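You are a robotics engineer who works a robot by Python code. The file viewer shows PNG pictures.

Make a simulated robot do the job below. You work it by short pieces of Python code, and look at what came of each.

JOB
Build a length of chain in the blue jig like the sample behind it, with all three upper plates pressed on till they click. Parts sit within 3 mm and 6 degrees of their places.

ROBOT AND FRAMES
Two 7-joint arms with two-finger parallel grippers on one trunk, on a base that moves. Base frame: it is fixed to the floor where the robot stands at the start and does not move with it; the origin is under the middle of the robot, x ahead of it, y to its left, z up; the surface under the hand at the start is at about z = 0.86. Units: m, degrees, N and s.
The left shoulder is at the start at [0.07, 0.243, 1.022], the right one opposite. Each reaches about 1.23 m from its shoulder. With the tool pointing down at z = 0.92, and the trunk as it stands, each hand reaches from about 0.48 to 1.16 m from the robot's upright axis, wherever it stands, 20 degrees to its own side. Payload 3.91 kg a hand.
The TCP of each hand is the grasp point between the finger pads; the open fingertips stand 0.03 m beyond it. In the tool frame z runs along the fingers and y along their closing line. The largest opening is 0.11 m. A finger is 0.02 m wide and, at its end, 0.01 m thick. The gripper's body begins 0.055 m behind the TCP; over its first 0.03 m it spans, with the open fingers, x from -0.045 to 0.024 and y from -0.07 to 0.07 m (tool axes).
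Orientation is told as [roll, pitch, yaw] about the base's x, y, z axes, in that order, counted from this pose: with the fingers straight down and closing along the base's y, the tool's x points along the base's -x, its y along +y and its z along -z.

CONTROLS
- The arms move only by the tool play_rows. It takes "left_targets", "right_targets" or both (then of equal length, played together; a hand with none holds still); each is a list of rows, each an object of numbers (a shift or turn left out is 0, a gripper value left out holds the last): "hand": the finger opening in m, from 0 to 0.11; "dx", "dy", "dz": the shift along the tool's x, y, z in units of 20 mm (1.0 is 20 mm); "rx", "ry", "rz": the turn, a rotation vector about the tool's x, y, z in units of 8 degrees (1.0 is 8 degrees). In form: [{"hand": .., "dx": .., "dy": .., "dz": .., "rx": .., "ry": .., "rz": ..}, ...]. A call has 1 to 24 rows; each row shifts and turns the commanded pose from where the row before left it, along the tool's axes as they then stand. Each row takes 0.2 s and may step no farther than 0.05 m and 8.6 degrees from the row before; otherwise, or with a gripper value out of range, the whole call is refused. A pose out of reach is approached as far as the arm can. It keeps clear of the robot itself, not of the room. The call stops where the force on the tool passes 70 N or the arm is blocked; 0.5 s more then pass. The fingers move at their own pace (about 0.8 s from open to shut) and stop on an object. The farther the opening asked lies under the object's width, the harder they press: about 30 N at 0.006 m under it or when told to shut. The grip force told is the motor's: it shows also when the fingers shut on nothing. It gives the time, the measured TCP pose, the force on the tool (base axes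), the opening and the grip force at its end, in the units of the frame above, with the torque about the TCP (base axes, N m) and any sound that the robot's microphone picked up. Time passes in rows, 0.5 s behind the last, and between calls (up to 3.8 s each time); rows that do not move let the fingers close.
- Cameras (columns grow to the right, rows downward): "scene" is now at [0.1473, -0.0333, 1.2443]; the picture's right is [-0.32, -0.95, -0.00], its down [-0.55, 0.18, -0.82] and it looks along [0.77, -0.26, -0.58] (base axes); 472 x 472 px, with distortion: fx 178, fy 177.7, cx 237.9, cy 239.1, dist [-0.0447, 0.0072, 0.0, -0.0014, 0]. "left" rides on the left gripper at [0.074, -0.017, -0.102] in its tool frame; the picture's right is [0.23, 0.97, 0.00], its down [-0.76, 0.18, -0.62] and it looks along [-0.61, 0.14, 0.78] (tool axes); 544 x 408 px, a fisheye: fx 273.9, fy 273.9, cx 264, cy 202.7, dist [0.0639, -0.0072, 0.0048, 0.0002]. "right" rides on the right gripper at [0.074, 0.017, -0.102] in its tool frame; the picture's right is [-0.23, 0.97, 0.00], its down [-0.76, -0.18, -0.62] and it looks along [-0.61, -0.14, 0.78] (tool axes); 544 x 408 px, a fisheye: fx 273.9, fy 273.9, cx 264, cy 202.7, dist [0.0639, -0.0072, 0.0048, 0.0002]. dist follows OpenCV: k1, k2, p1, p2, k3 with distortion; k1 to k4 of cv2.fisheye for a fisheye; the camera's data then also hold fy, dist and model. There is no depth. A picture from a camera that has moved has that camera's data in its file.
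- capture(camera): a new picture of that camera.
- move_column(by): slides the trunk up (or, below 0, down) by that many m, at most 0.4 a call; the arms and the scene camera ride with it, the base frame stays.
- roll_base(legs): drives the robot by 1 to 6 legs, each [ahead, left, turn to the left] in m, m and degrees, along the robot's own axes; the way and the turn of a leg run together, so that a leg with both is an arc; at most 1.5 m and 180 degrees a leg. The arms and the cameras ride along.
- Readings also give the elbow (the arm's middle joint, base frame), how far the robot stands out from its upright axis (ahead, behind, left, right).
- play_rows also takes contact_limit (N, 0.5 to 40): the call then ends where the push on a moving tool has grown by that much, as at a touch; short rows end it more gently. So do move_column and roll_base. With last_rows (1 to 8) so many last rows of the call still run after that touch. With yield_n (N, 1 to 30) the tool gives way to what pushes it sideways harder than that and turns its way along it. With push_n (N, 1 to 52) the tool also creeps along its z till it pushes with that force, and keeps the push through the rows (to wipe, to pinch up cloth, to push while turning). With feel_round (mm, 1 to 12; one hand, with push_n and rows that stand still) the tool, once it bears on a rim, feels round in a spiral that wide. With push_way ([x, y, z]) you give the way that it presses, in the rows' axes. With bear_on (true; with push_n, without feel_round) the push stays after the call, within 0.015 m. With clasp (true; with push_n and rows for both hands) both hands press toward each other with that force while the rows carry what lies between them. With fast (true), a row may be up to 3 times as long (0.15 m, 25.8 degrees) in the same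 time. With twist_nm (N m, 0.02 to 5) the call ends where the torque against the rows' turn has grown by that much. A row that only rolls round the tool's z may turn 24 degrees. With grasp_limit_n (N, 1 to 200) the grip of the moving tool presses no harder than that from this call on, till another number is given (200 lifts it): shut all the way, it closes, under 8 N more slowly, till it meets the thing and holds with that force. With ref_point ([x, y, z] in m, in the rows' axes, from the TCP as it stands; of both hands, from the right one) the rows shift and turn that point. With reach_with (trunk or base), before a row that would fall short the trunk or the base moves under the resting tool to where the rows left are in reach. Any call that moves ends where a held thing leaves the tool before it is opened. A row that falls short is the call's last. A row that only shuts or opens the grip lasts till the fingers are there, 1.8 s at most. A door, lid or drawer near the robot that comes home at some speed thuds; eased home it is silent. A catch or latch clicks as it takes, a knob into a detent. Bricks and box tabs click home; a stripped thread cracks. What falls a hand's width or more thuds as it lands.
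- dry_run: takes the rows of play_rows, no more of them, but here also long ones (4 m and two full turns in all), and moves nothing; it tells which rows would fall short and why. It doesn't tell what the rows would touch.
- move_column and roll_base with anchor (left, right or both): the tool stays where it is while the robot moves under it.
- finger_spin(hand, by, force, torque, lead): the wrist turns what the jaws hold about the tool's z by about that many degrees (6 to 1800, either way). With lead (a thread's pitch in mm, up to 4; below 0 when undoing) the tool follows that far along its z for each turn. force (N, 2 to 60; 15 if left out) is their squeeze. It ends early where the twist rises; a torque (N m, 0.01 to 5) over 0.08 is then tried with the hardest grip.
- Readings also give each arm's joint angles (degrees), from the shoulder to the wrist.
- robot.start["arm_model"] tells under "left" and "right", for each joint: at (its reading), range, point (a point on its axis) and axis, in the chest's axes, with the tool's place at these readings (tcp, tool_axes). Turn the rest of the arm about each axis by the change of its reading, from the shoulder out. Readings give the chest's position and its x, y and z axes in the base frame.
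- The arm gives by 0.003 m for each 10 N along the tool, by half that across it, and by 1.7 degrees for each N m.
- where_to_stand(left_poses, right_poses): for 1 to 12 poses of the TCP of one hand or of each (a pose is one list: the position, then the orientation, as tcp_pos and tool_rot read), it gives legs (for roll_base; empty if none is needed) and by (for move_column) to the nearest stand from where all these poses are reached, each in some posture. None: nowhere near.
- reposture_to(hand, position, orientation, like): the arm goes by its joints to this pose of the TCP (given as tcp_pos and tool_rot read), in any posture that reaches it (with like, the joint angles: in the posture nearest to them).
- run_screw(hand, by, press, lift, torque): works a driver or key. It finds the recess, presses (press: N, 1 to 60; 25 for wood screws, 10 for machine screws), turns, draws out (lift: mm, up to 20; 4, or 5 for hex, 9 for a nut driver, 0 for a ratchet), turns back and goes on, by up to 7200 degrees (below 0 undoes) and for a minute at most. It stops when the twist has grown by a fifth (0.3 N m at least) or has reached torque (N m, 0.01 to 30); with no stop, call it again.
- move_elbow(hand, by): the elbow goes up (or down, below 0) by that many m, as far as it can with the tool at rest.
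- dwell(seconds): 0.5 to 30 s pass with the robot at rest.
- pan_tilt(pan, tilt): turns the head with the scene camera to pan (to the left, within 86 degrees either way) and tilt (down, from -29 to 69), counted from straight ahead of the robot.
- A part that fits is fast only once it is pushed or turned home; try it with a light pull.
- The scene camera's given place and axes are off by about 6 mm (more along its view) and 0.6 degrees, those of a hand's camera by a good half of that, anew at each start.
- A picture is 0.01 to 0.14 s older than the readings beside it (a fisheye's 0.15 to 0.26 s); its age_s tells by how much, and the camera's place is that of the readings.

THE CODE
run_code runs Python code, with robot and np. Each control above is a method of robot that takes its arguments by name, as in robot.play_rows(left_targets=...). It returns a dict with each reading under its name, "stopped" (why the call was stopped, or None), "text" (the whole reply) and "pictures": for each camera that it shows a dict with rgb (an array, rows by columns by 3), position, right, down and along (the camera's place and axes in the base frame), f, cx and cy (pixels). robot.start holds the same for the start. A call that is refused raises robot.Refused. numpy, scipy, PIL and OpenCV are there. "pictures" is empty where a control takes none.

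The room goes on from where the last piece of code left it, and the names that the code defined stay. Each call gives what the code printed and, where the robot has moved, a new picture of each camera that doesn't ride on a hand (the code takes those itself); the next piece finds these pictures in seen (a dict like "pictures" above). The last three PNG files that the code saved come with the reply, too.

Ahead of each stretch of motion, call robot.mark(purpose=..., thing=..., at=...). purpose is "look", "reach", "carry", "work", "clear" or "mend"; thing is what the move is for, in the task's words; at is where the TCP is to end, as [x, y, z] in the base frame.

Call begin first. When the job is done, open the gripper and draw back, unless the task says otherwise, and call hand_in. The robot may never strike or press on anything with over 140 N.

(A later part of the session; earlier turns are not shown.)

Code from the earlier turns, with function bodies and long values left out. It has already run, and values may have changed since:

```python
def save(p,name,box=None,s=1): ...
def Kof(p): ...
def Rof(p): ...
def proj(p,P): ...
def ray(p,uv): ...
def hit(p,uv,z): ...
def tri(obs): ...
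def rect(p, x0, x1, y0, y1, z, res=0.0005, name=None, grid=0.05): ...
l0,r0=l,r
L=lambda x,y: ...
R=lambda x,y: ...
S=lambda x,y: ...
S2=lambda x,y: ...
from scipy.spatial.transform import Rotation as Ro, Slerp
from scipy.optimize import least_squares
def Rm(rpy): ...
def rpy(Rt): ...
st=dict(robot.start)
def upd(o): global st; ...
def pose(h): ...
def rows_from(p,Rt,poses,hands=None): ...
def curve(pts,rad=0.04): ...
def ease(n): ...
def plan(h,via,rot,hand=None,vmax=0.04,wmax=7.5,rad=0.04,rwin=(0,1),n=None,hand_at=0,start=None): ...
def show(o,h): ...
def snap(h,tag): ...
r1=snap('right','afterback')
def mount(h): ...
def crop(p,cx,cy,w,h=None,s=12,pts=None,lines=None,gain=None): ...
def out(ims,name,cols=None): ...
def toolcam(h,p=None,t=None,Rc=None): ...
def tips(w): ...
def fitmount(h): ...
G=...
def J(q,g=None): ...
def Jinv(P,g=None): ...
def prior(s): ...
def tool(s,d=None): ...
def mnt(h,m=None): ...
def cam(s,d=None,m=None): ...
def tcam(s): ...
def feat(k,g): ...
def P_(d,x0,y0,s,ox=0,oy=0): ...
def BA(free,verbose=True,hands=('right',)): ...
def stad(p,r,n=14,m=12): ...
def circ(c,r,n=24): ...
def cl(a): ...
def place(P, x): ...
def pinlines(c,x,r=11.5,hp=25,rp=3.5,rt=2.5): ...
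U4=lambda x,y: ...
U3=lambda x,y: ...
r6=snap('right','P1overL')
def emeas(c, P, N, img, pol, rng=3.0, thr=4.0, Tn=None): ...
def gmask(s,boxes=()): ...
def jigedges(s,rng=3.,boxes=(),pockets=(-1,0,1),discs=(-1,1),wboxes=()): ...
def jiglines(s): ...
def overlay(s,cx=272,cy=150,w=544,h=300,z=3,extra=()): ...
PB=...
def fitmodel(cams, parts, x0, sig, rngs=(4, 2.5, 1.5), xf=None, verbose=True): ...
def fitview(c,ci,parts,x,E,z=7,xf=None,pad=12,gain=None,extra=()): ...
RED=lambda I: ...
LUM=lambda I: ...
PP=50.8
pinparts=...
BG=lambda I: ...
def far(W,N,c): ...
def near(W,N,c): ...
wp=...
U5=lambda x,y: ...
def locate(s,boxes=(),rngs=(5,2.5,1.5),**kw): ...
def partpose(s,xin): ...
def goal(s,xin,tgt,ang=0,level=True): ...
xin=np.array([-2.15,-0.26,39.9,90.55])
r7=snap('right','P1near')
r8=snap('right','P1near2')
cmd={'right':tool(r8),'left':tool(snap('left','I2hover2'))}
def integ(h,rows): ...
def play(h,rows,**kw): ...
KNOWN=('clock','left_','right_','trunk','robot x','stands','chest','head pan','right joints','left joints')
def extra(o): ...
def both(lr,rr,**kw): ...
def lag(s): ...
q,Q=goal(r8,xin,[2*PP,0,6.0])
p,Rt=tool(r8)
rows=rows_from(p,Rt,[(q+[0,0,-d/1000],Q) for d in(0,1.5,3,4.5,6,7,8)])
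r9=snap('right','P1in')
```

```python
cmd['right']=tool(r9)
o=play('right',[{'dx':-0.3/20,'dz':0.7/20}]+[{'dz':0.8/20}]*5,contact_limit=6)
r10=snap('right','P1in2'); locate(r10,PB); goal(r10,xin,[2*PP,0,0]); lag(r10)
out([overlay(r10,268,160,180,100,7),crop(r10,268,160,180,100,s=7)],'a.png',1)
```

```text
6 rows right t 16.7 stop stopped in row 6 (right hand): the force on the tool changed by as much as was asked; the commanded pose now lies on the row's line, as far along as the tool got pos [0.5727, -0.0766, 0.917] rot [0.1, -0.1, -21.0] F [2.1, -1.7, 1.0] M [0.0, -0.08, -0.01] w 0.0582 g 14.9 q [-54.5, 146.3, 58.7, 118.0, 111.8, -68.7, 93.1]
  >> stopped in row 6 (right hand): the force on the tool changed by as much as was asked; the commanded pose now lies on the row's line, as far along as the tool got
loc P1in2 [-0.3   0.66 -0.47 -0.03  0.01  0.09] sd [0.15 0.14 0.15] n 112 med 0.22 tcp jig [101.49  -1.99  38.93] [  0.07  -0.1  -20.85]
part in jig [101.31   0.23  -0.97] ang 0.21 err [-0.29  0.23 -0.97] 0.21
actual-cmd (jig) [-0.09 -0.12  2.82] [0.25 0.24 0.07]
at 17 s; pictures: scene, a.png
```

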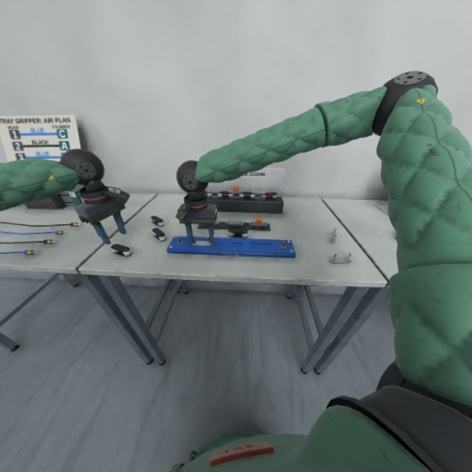

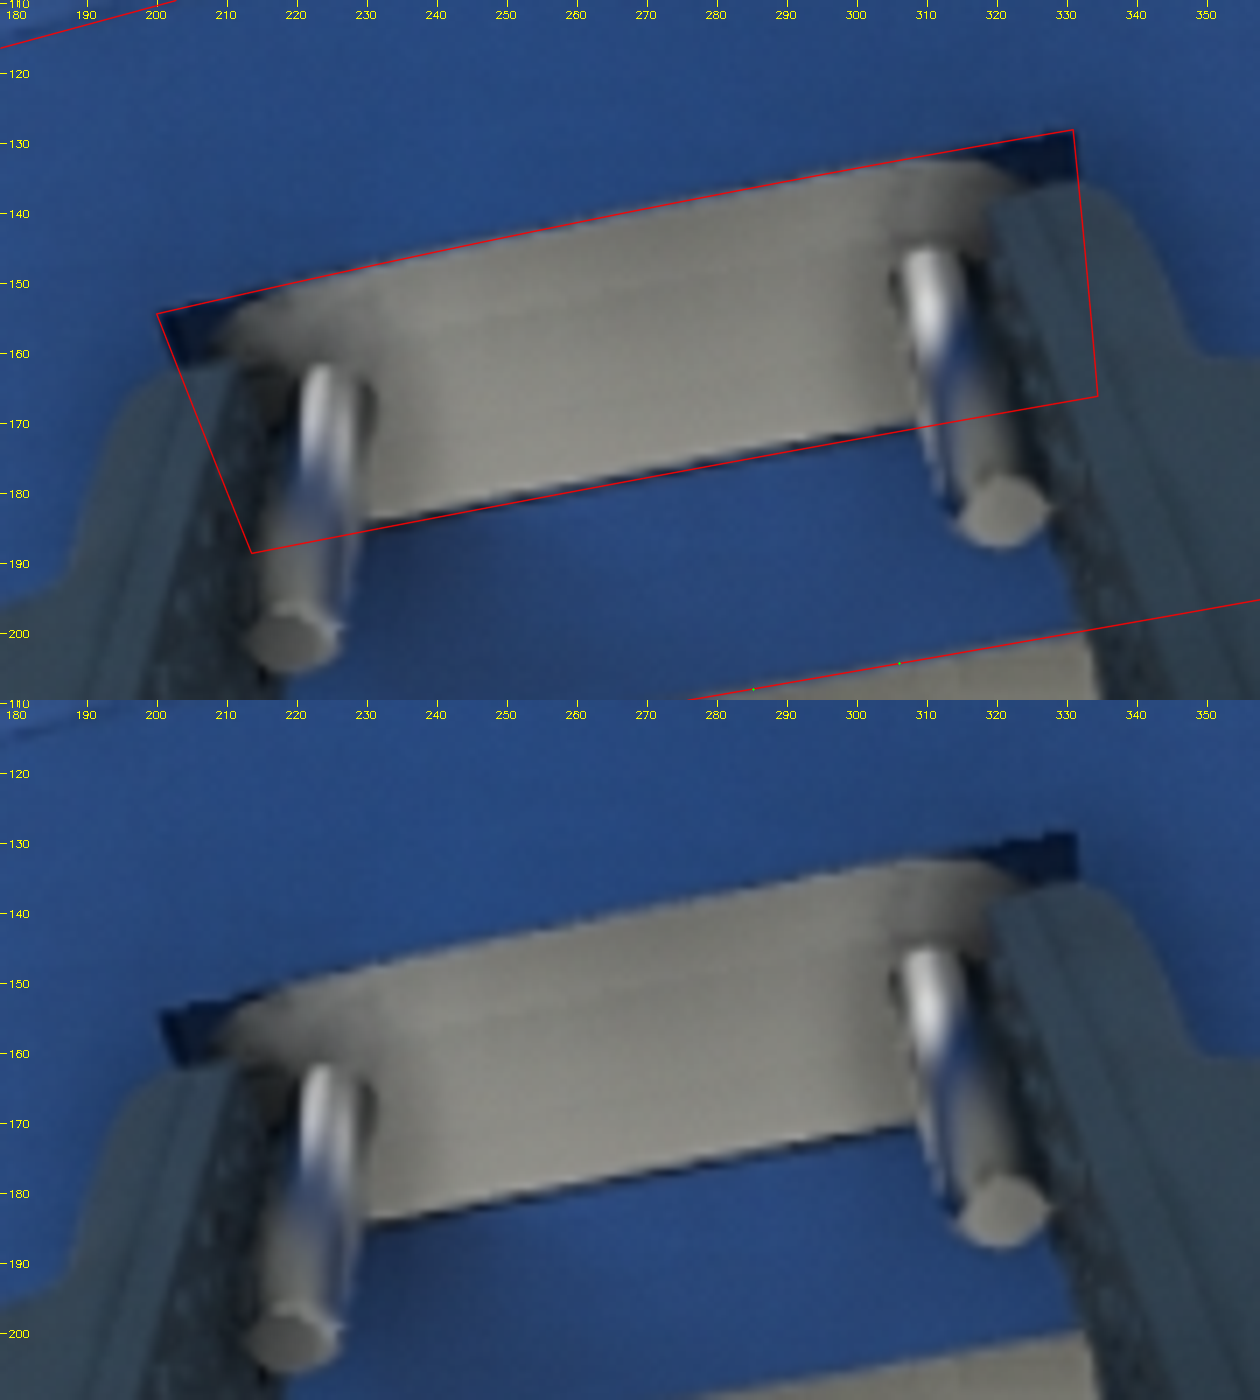

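```python
ZT=G['Z']-15.0
def fitpin(ss,x0,rngs=(4,2.5,1.5),zs=0.5):
    cs=[cam(s) for s in ss]
    for c,s in zip(cs,ss): c['mask']=gmask(s)
    x,E=fitmodel(cs,wp,[x0[0],x0[1],ZT,x0[2],12,32,3.2],[8,8,zs,8,.2,.3,.2],rngs=rngs)
    return x,[fitview(c,i,wp,x,E,8) for i,c in enumerate(cs)]
x2,im2=fitpin([r0,r1],[481,-565,132]); x3,im3=fitpin([r1],[367,-492,76.5]); out(im2+im3,'l.png')
robot.mark(purpose='clear',thing='first lower pin plate',at=list(map(float,tool(r10)[0]+[0,0,0.06])))
cmd['right']=tool(r10)
o=play('right',[{'hand':0.08}])
robot.mark(purpose='reach',thing='second lower pin plate',at=[x2[0]/1000,x2[1]/1000,0.9])
p,Rt=cmd['right']; T=np.array([x2[0]/1000,x2[1]/1000,0.94])
o=play('right',plan('right',[p+[0,0,0.075],T+[0,0,0.04],T],[0,0,x2[3]-90],start=cmd['right'],rwin=(0.08,0.95),vmax=0.046)+[{'dx':0.}])
r11=snap('right','P2hover'); lag(r11); save(r11,'r.png',s=2)
```

```text
fit [ 477.5  -564.03  862.1   130.45   11.96   31.5     2.52] sd [0.22 0.23 0.51 0.28 0.09 0.49 0.23] n 100 med 0.44
fit [ 363.13 -491.57  861.77   74.25   11.76   32.07    6.92] sd [0.17 0.16 0.49 0.34 0.13 0.3  0.21] n 52 med 0.32
1 rows right t 17.8 stop None pos [0.572, -0.0752, 0.9146] rot [0.0, 0.0, -21.0] F [-0.2, 0.4, 0.3] M [0.01, 0.0, 0.02] w 0.08 g 0.1 q [-54.5, 146.5, 58.7, 118.0, 111.9, -68.7, 93.2]
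16 rows right t 21.8 stop None pos [0.4773, -0.5638, 0.9395] rot [0.0, 0.0, 40.3] F [0.1, -0.4, 0.1] M [-0.02, -0.01, 0.0] w 0.08 g 0.0 q [-40.4, 90.8, 53.6, 119.8, 97.0, -100.8, -9.4]
actual-cmd (jig) [ 1.11 -0.4  -0.68] [ 0.07 -0.04 -0.1 ]
at 22 s; pictures: scene, l.png, r.png
```

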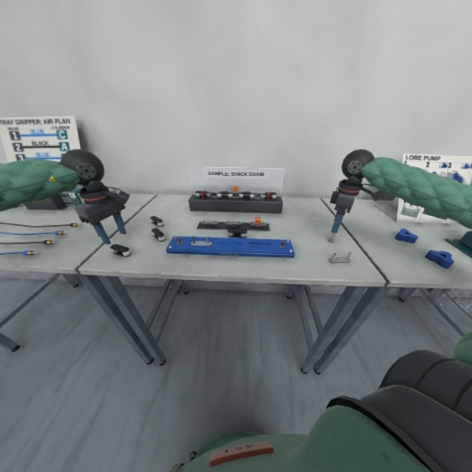

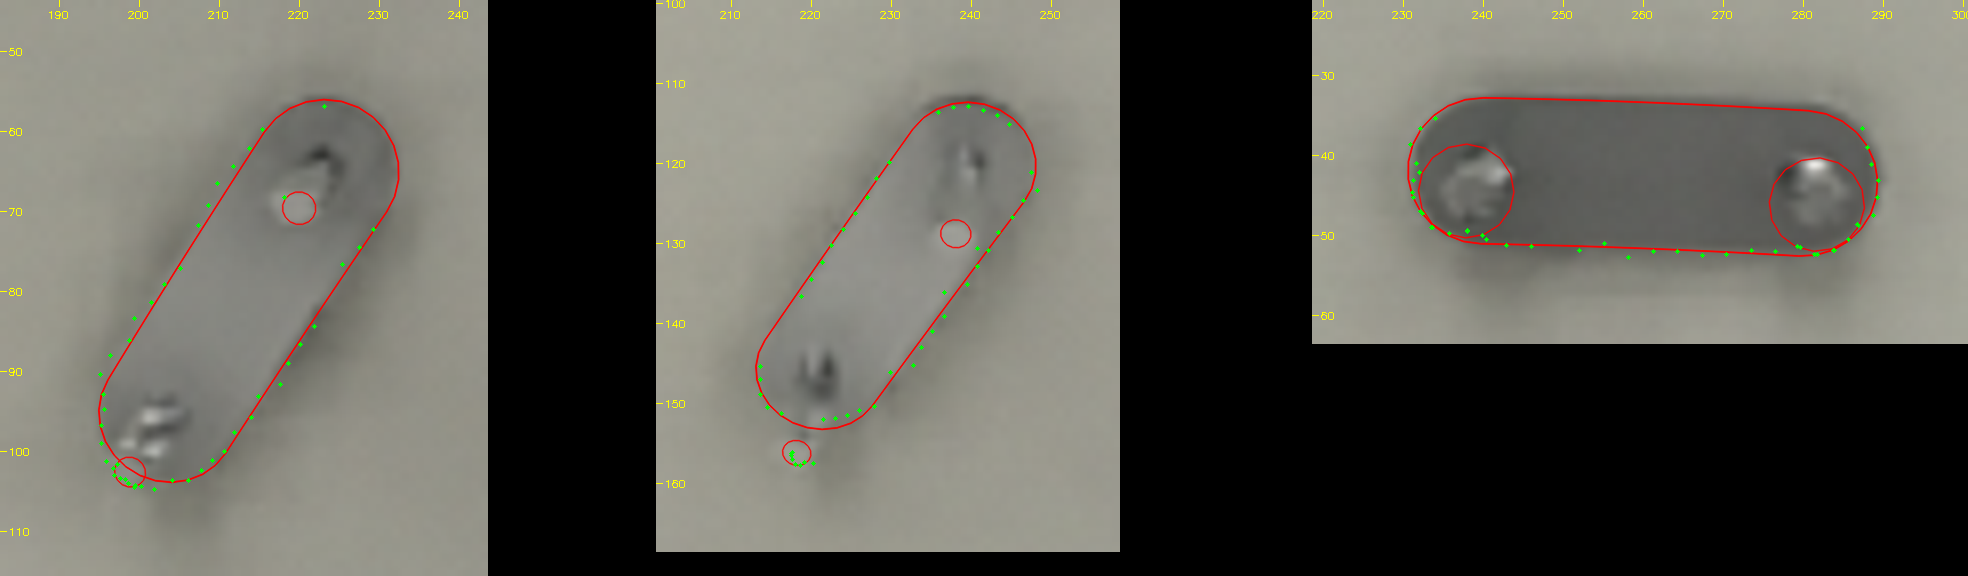

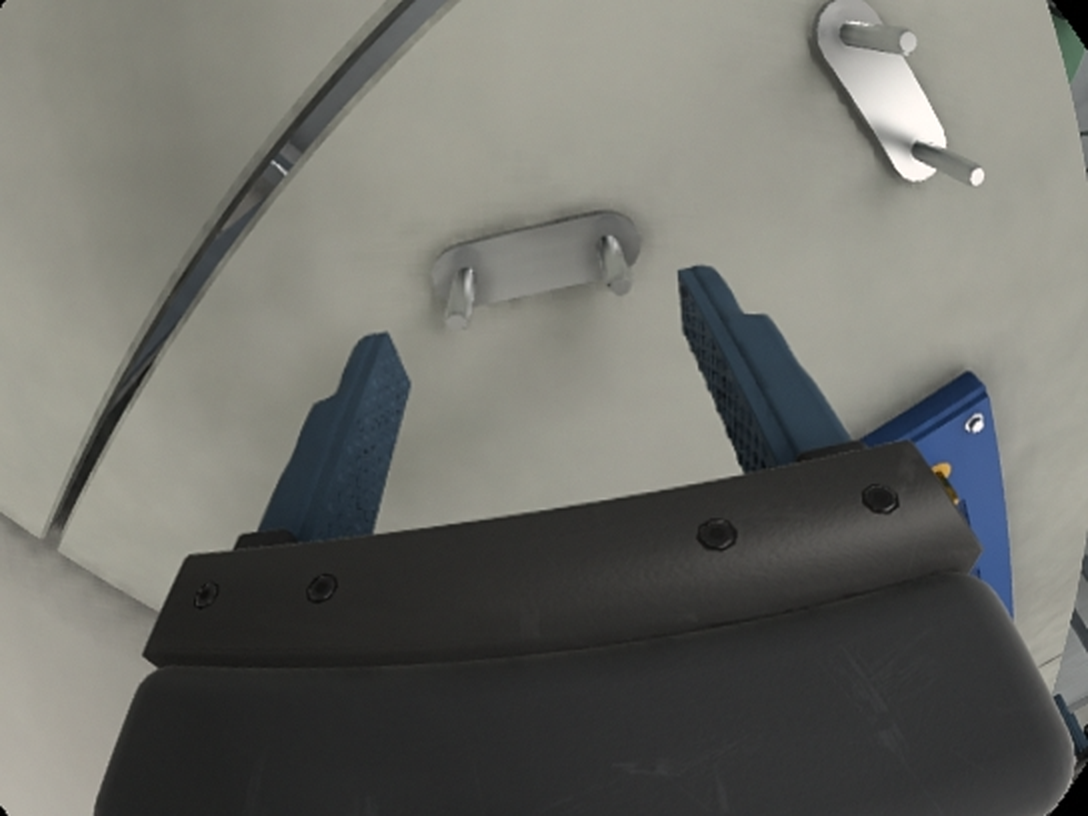

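```python
x2,im2=fitpin([r11],x2[[0,1,3]]); 
print(hit(cam(r11),np.array([[908,41],[977,176]])/2-.25,(ZT+32)/1000))
wp3=[(lambda x:stad(PP,x[4]),LUM,-1,5,None)]+[(lambda x,k=k:circ([k*PP/2,0,x[5]],x[6],16),LUM,-1,8,None) for k in(-1,1)]
c=cam(r11); x3,E=fitmodel([c],wp3,[363,-491.5,ZT,75.5,12,32,3],[8,8,.5,8,.2,.3,.2])
out(im2+[fitview(c,0,wp3,x3,E,6)],'l.png')
```

```text
fit [ 477.47 -562.38  862.08  131.11   11.93   31.87    2.81] sd [0.19 0.11 0.43 0.17 0.07 0.26 0.13] n 64 med 0.33
[[ 0.356  -0.513   0.8937]
 [ 0.3689 -0.464   0.8937]]
fit [ 362.48 -488.19  861.15   75.32   12.03   32.3     2.76] sd [0.11 0.23 0.37 0.12 0.06 0.15 0.05] n 78 med 0.09
at 22 s; pictures: none, as the robot has not moved
```

```python
T=np.array([x2[0]/1000,x2[1]/1000,0.9])
rows=plan('right',[T+[0,0,.022],T],[0,0,x2[3]-90],vmax=0.016,start=tool(r11))
o=play('right',rows+[{'hand':0.0}])
r12=snap('right','P2grip'); lag(r12); print(tool(r12)[0])
assert 0.056<o['right_grip_width']<0.06
T=J([0,-0.5,0])[0]; p,Rt=cmd['right']
robot.mark(purpose='carry',thing='second lower pin plate to the middle pocket of the jig',at=[T[0],T[1],0.915])
o=play('right',plan('right',[p+[0,0,0.065],[T[0],T[1],0.97],[T[0],T[1],0.9265]],[0,0,G['A']-90],rwin=(0.1,0.88),start=cmd['right'])+[{'dz':0.1},{'dz':0.05},{'dx':0.}])
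r13=snap('right','P2overM'); WB=[((62,141),(-13,13),(0,34))]; locate(r13,PB,wboxes=WB); lag(r13)
def inpin(s,x0=(0,0,39,90)):
    c=tcam(s); x,E=fitmodel([c],pinparts,list(x0)+[12.2,32.6,2.95],[5,.5,3,5,.1,.2,.1],rngs=(4,2,1.2)); return x,fitview(c,0,pinparts,x,E,8)
xf_,im=inpin(r13)
out(im,'a.png'); out(overlay(r13),'r.png')
```

```text
5 rows right t 24.4 stop None pos [0.4778, -0.5641, 0.9013] rot [0.1, 0.2, 41.2] F [0.8, 0.1, 1.3] M [-0.05, -0.08, 0.06] w 0.0579 g 14.4 q [-41.7, 89.9, 50.6, 120.6, 94.2, -97.6, -10.4]
actual-cmd (jig) [ 0.15  0.46 -0.66] [ 0.14  0.14 -0.03]
[ 0.4779 -0.5636  0.9   ]
18 rows right t 28.7 stop None pos [0.5357, -0.1724, 0.9236] rot [0.1, 0.4, -21.5] F [0.7, 0.4, -0.1] M [0.04, 0.01, 0.03] w 0.058 g 14.1 q [-52.5, 134.1, 57.9, 124.7, 109.3, -73.3, 90.3]
loc P2overM [ 0.29  1.83 -0.25  0.01 -0.   -0.  ] sd [0.12 0.2  0.12] n 104 med 0.24 tcp jig [ 1.28 -0.53 46.48] [  0.1    0.41 -21.54]
actual-cmd (jig) [ 1.28 -0.03 -0.27] [0.1  0.41 0.07]
fit [ 0.    0.   39.   90.   12.2  32.6   2.95] sd [5.  0.5 3.  5.  0.1 0.2 0.1] n 7 med 0.0
at 29 s; pictures: scene, a.png, r.png
```

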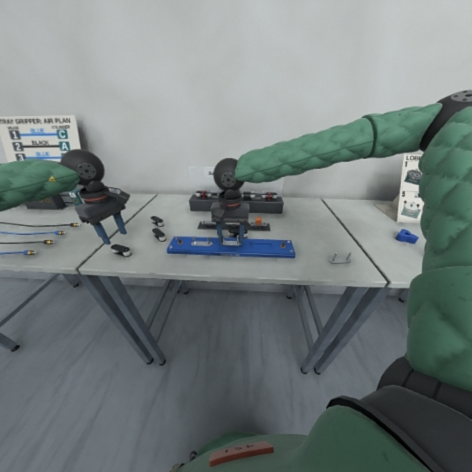

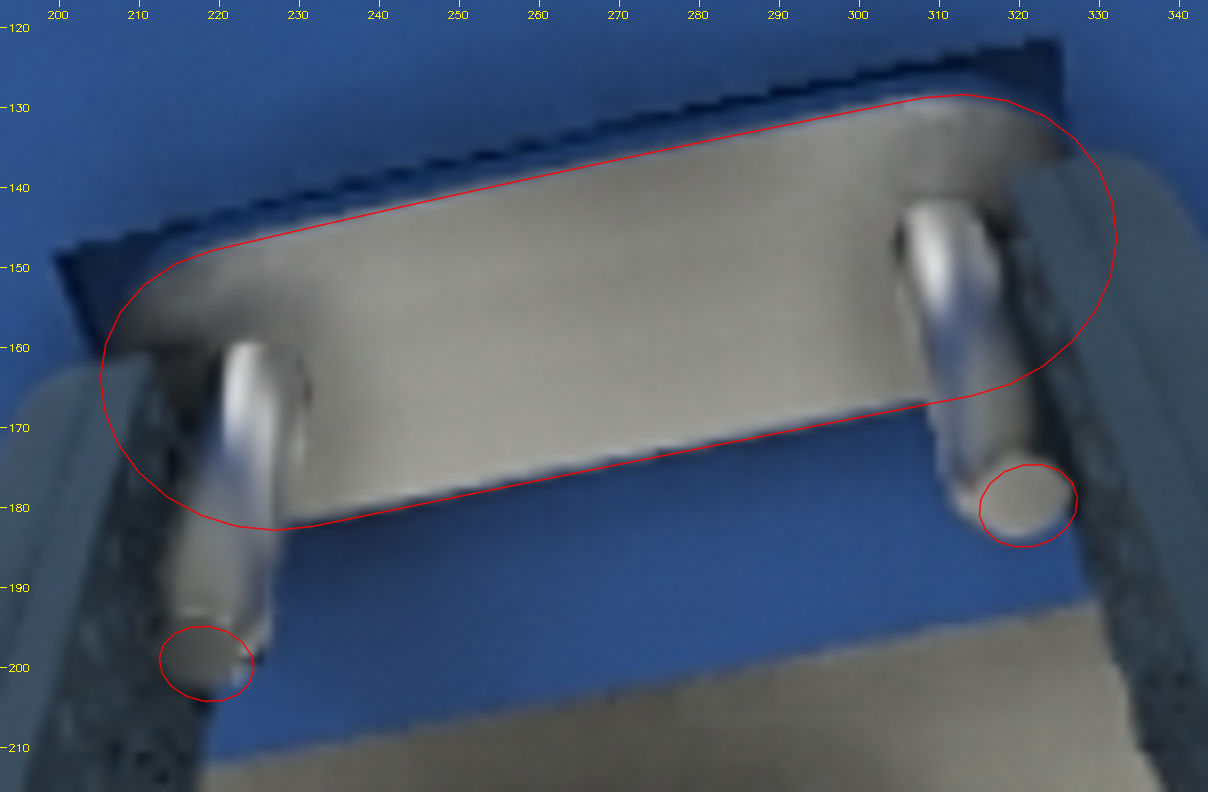

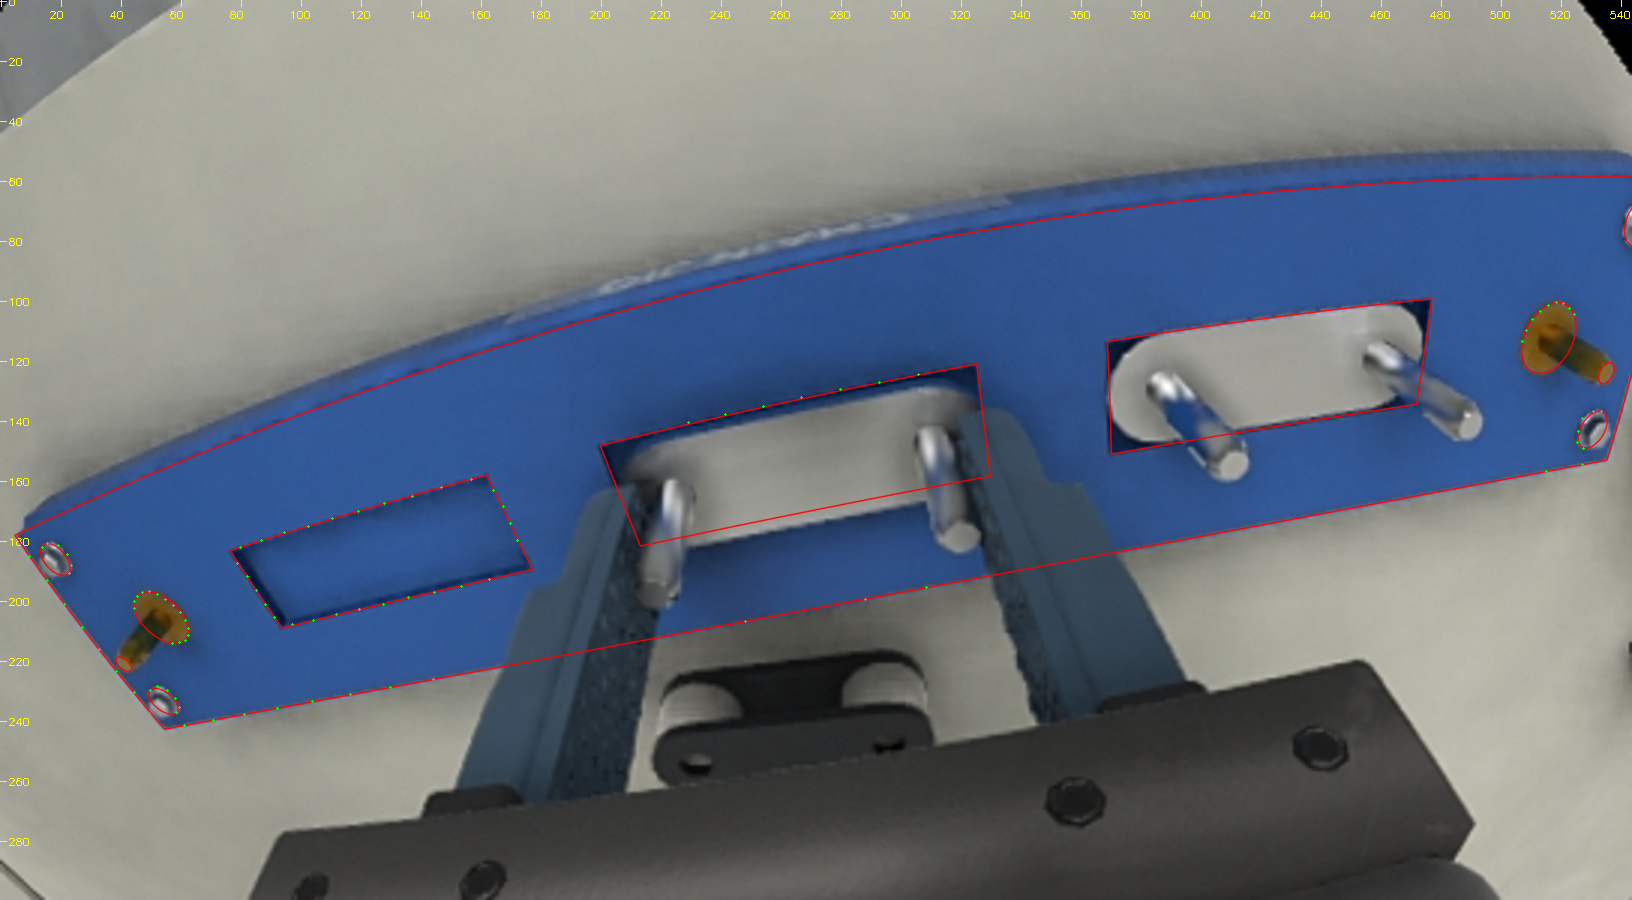

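```python
def tcam(s):
    t,Rc=mnt(s['hand']); c=toolcam(s['hand'],s,t,Rc); c['mask']=None; return c
def jplace(P,x): return J(np.asarray(P,float)@Ro.from_euler('z',-x[3],degrees=True).as_matrix().T+x[:3])
c=cam(r13); wp4=[(lambda x:stad(PP,x[4]),RED,-1,8,None)]+[(lambda x,k=k:circ([k*PP/2,0,x[5]],x[6],16),LUM,-1,8,None) for k in(-1,1)]
xs,E=fitmodel([c],wp4,[2*PP,0,0,0,12,32,3],[3,3,3,3,.5,2,.5],xf=jplace,rngs=(2,1.5,1.2)); im0=fitview(c,0,wp4,xs,E,8,xf=jplace)
inpin(r10,(-2,0,39.5,90)); xf_,im=inpin(r13); out([im0,im],'a.png',1)
```

```text
fit [100.87  -0.52   0.26   0.11  12.01  32.28   2.8 ] sd [0.19 0.18 0.35 0.11 0.06 0.14 0.05] n 86 med 0.07
fit [-1.95 -0.19 39.6  90.67 12.14 32.59  2.92] sd [0.17 0.06 0.32 0.12 0.05 0.13 0.04] n 72 med 0.17
fit [-0.31 -0.24 40.27 90.17 12.16 32.52  2.86] sd [0.17 0.06 0.31 0.11 0.05 0.13 0.04] n 70 med 0.16
at 29 s; pictures: a.png
```

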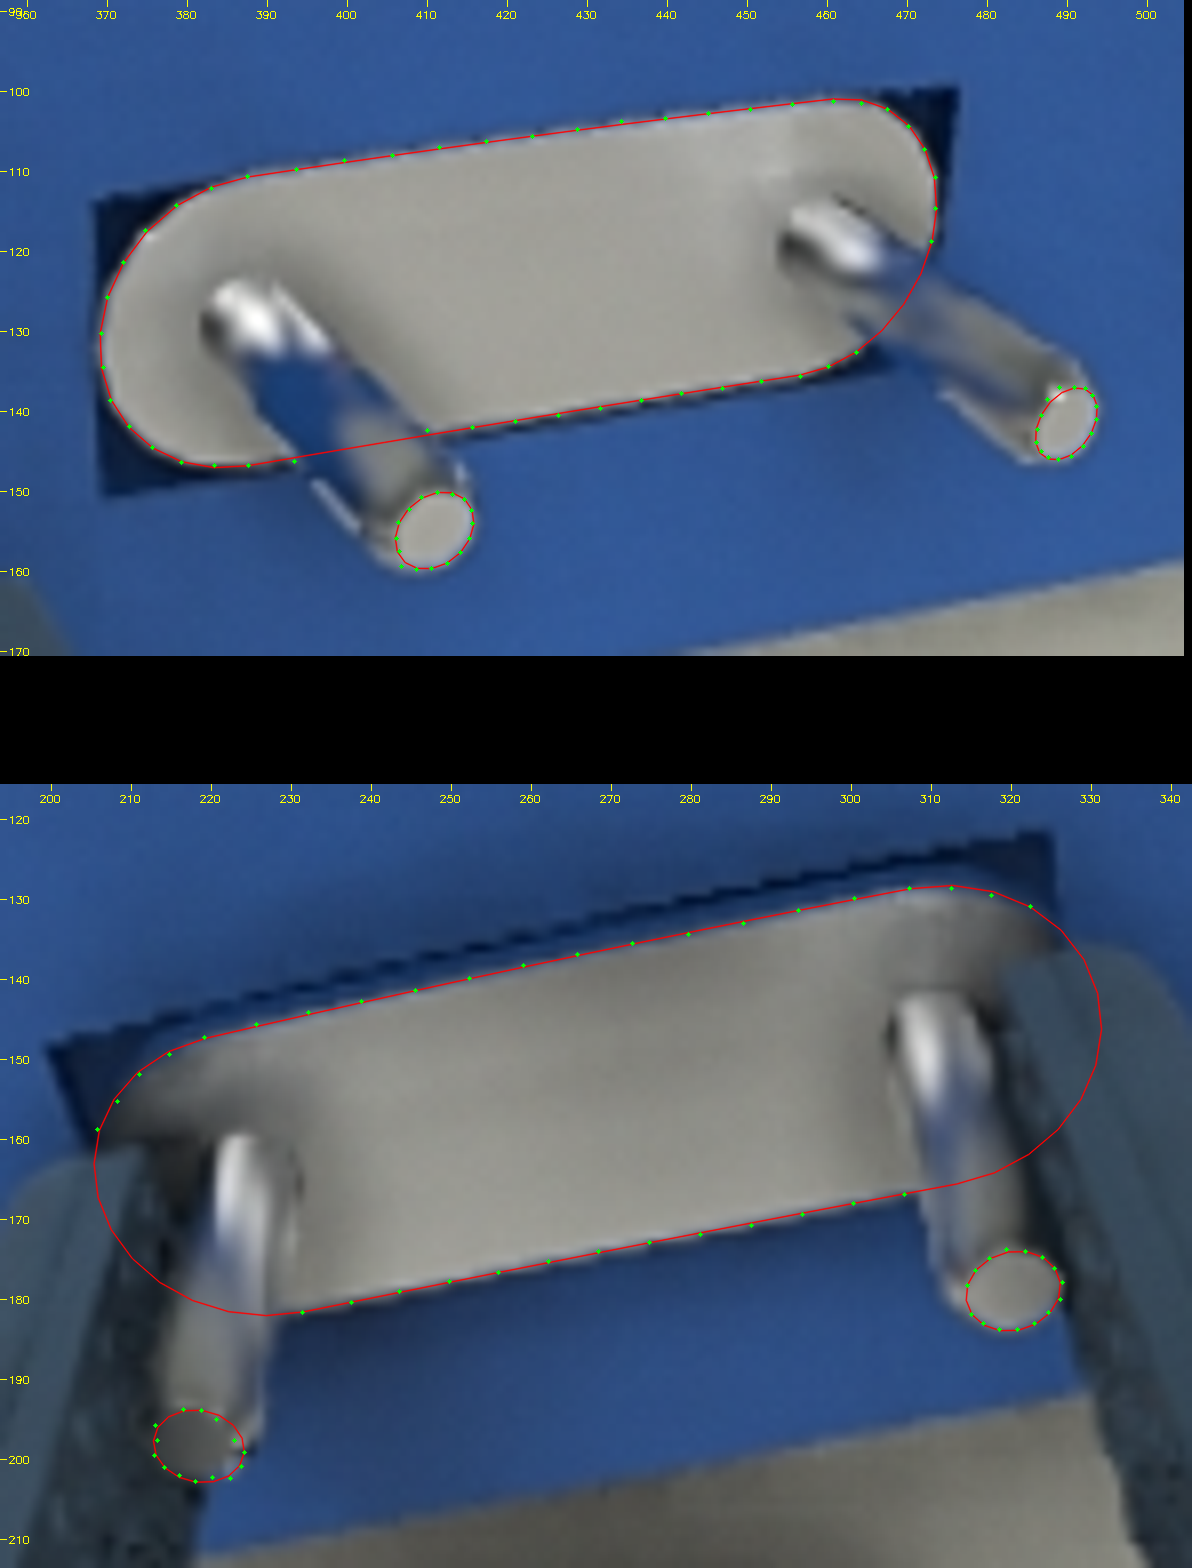

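```python
def along_ray(s,x,z):
    t,_=mnt(s['hand']); t=t*1000; P=np.array(x[:3]); P=t+(P-t)*(z-t[2])/(P[2]-t[2]); return np.r_[P,x[3]]
xin=along_ray(r13,xf_,39.4); print(xin)
q,Q=goal(r13,xin,[0,0,6.0],level=False); p,Rt=tool(r13)
rows=rows_from(p,Rt,[(q+[0,0,-d/1000],Q) for d in(0,1.2,2.4,3.6,4.8,6,7,8,9,10)])
o=play('right',rows,contact_limit=7)
r14=snap('right','P2in'); locate(r14,PB,wboxes=WB); goal(r14,xin,[0,0,0]); lag(r14)
out([overlay(r14,268,160,180,100,7),crop(r14,268,160,180,100,s=7)],'a.png',1)
```

```text
[ 0.1611 -0.1464 39.4    90.1693]
part in jig [ 1.2  -0.97  7.08] ang -0.1 err [ 1.2  -0.97  1.08] -0.1
10 rows right t 31.2 stop stopped in row 10 (right hand): the force on the tool changed by as much as was asked; the commanded pose now lies on the row's line, as far along as the tool got pos [0.5368, -0.173, 0.9157] rot [0.0, 0.4, -21.5] F [1.8, 1.5, 1.8] M [0.0, -0.06, 0.0] w 0.058 g 13.9 q [-52.7, 134.1, 57.3, 124.8, 108.8, -72.7, 90.3]
  >> stopped in row 10 (right hand): the force on the tool changed by as much as was asked; the commanded pose now lies on the row's line, as far along as the tool got
loc P2in [-0.56  0.4   0.33  0.03 -0.02 -0.02] sd [0.12 0.2  0.11] n 95 med 0.21 tcp jig [-0.68  0.39 39.56] [  0.07   0.41 -21.55]
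part in jig [-0.78 -0.05  0.16] ang -0.1 err [-0.78 -0.05  0.16] -0.1
actual-cmd (jig) [ 0.54 -0.15  3.88] [ 0.08  0.41 -0.03]
at 31 s; pictures: scene, a.png
```

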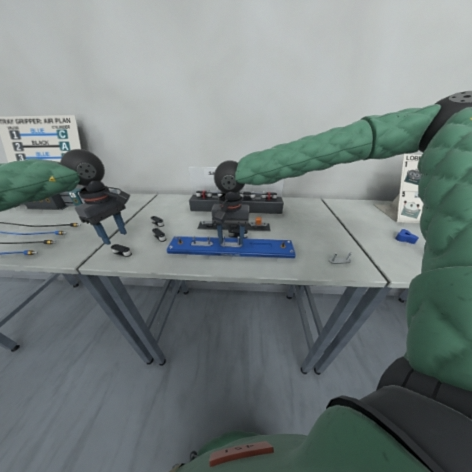

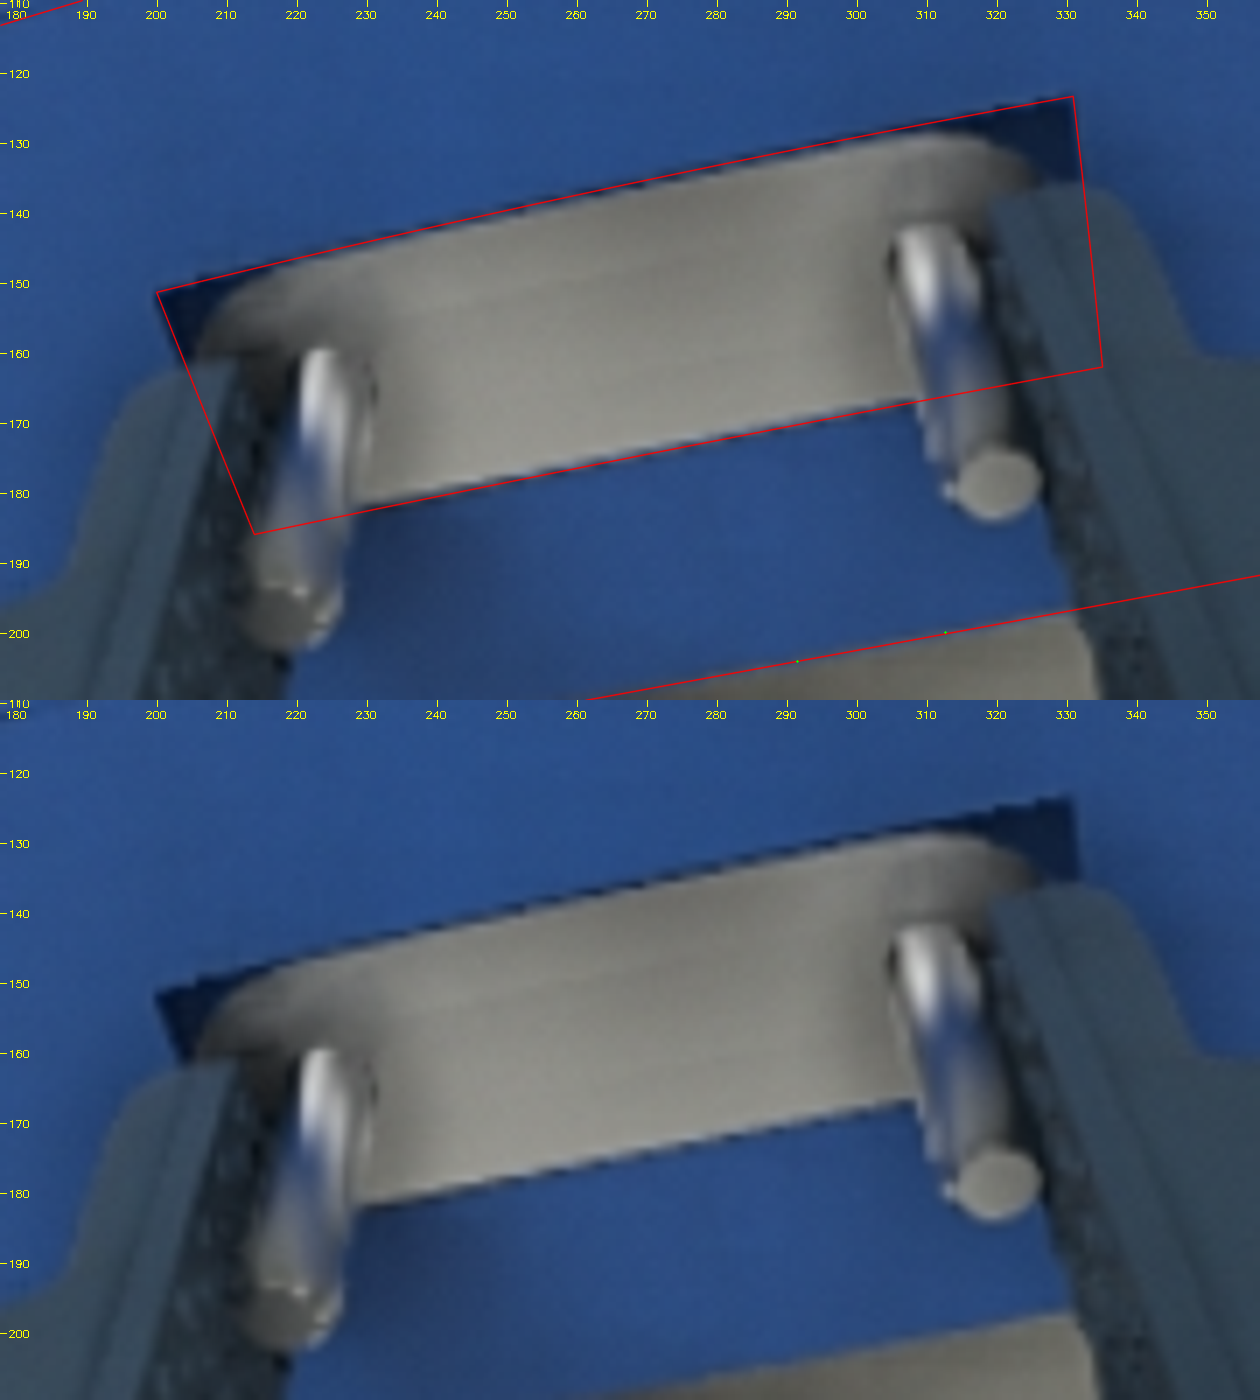

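```python
def resync(s,keep_rot=True):
    h=s['hand']; cmd[h]=(tool(s)[0],cmd[h][1] if keep_rot else tool(s)[1])
resync(r14); p,Rt=cmd['right']; T=np.array([x3[0]/1000,x3[1]/1000,0.94])
rows=plan('right',[p+[0,0,0.075],T+[0,0,0.04],T],[0,0,x3[3]-90],start=cmd['right'],rwin=(0.08,0.95),vmax=0.046)+[{'dx':0.}]
d=robot.dry_run(right_targets=rows+[{'dz':1.},{'dz':1.1}])['text']; print(d); assert 'every row' in d
robot.mark(purpose='clear',thing='second lower pin plate',at=list(map(float,p+[0,0,0.06])))
o=play('right',[{'hand':0.08}])
robot.mark(purpose='reach',thing='third lower pin plate',at=[T[0],T[1],0.9])
o=play('right',rows)
r15=snap('right','P3hover'); lag(r15); save(r15,'r.png',s=2)
x3b,im=fitpin([r15],x3[[0,1,3]]); out(im,'a.png')
```

```text
every row is in reach
1 rows right t 31.8 stop None pos [0.5361, -0.1729, 0.9164] rot [0.0, 0.4, -21.5] F [0.9, -0.6, 0.3] M [-0.03, 0.0, 0.0] w 0.0799 g 0.2 q [-52.7, 134.1, 57.2, 124.8, 108.8, -72.7, 90.3]
13 rows right t 35.5 stop None pos [0.3632, -0.4898, 0.9397] rot [0.1, 0.1, -15.0] F [-0.6, -0.2, 0.8] M [-0.01, 0.04, -0.03] w 0.0799 g 0.0 q [-33.8, 82.0, 53.5, 136.9, 99.7, -107.8, 57.8]
actual-cmd (jig) [-0.85  1.54 -0.71] [ 0.09  0.08 -0.33]
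fit [ 364.4  -491.65  861.33   75.46   12.08   31.94    2.78] sd [0.21 0.14 0.47 0.18 0.09 0.27 0.16] n 55 med 0.32
at 36 s; pictures: scene, r.png, a.png
```

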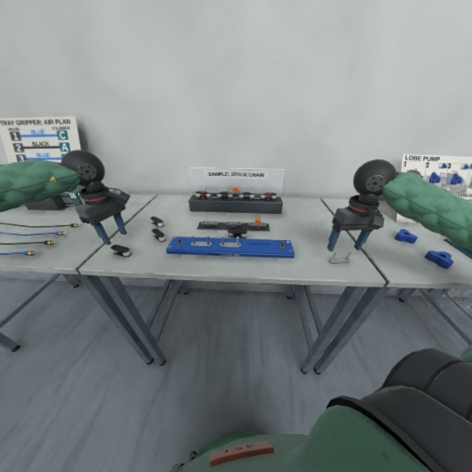

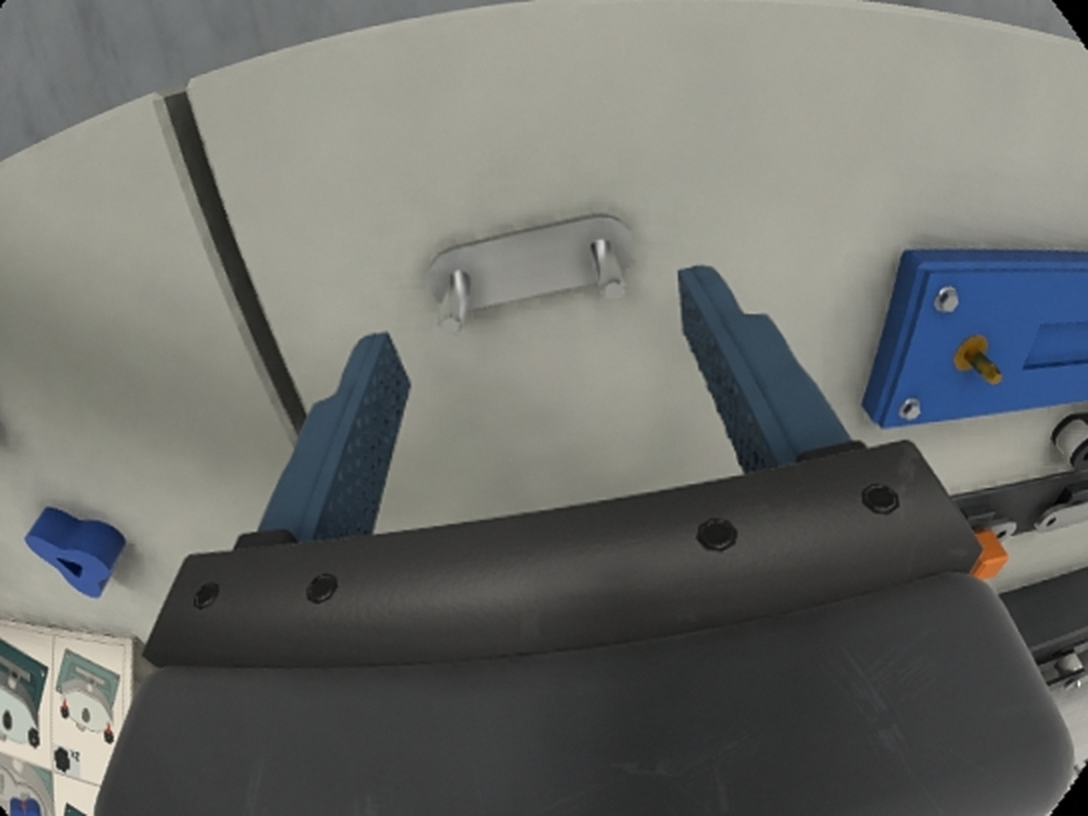

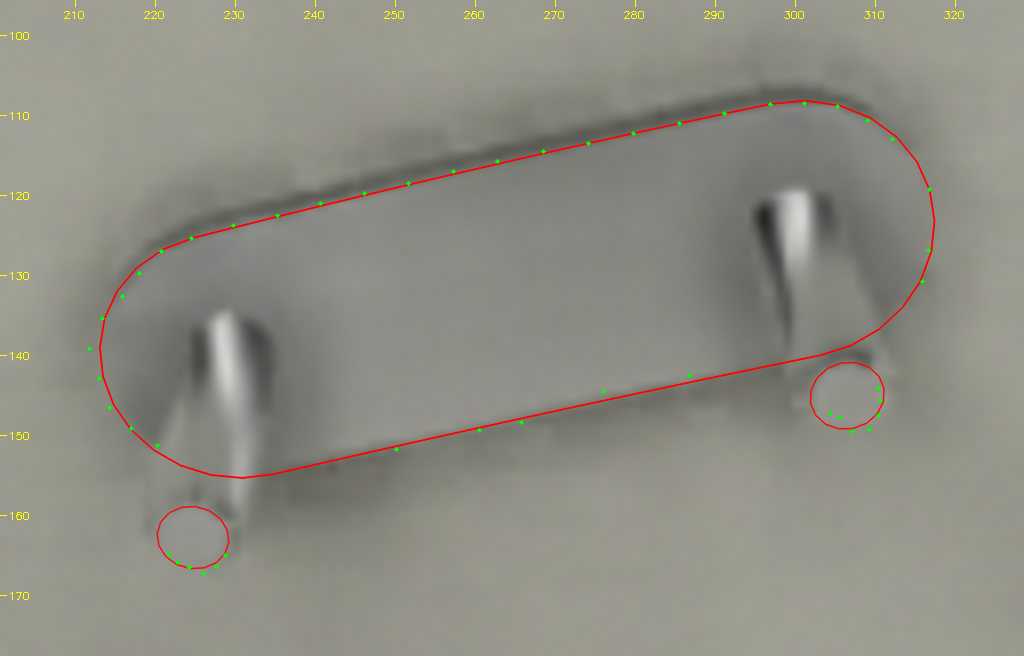

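```python
T=np.array([x3b[0]/1000,x3b[1]/1000,0.9])
rows=plan('right',[T+[0,0,.022],T],[0,0,x3b[3]-90],vmax=0.016,start=(tool(r15)[0],cmd['right'][1]))
o=play('right',rows+[{'hand':0.0}])
r16=snap('right','P3grip'); lag(r16); print(tool(r16)[0])
assert 0.056<o['right_grip_width']<0.06
T=J([-2*PP,0,0])[0]; p,Rt=cmd['right']
robot.mark(purpose='carry',thing='third lower pin plate to the right pocket of the jig',at=[T[0],T[1],0.916])
o=play('right',plan('right',[p+[0,0,0.07],[T[0],T[1],0.972],[T[0],T[1],0.9265]],[0,0,G['A']-90],rwin=(0.1,0.88),start=cmd['right'])+[{'dz':0.1},{'dz':0.05},{'dx':0.}])
r17=snap('right','P3overR'); WB=[((62,141),(-13,13),(0,34)),((-39,39),(-13,13),(0,34))]; locate(r17,PB,wboxes=WB); lag(r17)
xf_,im=inpin(r17)
out(im,'a.png'); out(overlay(r17),'r.png')
```

```text
5 rows right t 38.2 stop None pos [0.3632, -0.4912, 0.9007] rot [0.0, 0.1, -14.4] F [0.0, -1.0, 1.5] M [-0.02, 0.0, -0.02] w 0.058 g 14.8 q [-36.8, 80.2, 51.4, 137.7, 95.0, -105.0, 55.9]
actual-cmd (jig) [-0.72 -0.11  0.08] [0.08 0.08 0.1 ]
[ 0.3629 -0.4909  0.9008]
14 rows right t 41.1 stop None pos [0.4981, -0.2656, 0.9232] rot [-0.1, 0.1, -21.7] F [0.5, -1.2, -1.3] M [0.02, 0.01, 0.0] w 0.0578 g 14.5 q [-47.8, 121.8, 53.5, 130.0, 106.5, -77.6, 84.8]
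loc P3overR [ 0.6  -0.27  0.19  0.01  0.   -0.05] sd [0.15 0.39 0.45] n 56 med 0.26 tcp jig [-101.43   -0.22   46.09] [ -0.11   0.2  -21.77]
actual-cmd (jig) [ 0.17 -0.22 -0.66] [-0.11  0.2  -0.16]
fit [-0.17 -0.2  40.8  89.84 12.27 32.38  2.91] sd [0.19 0.07 0.35 0.12 0.05 0.15 0.05] n 68 med 0.15
at 41 s; pictures: scene, a.png, r.png
```

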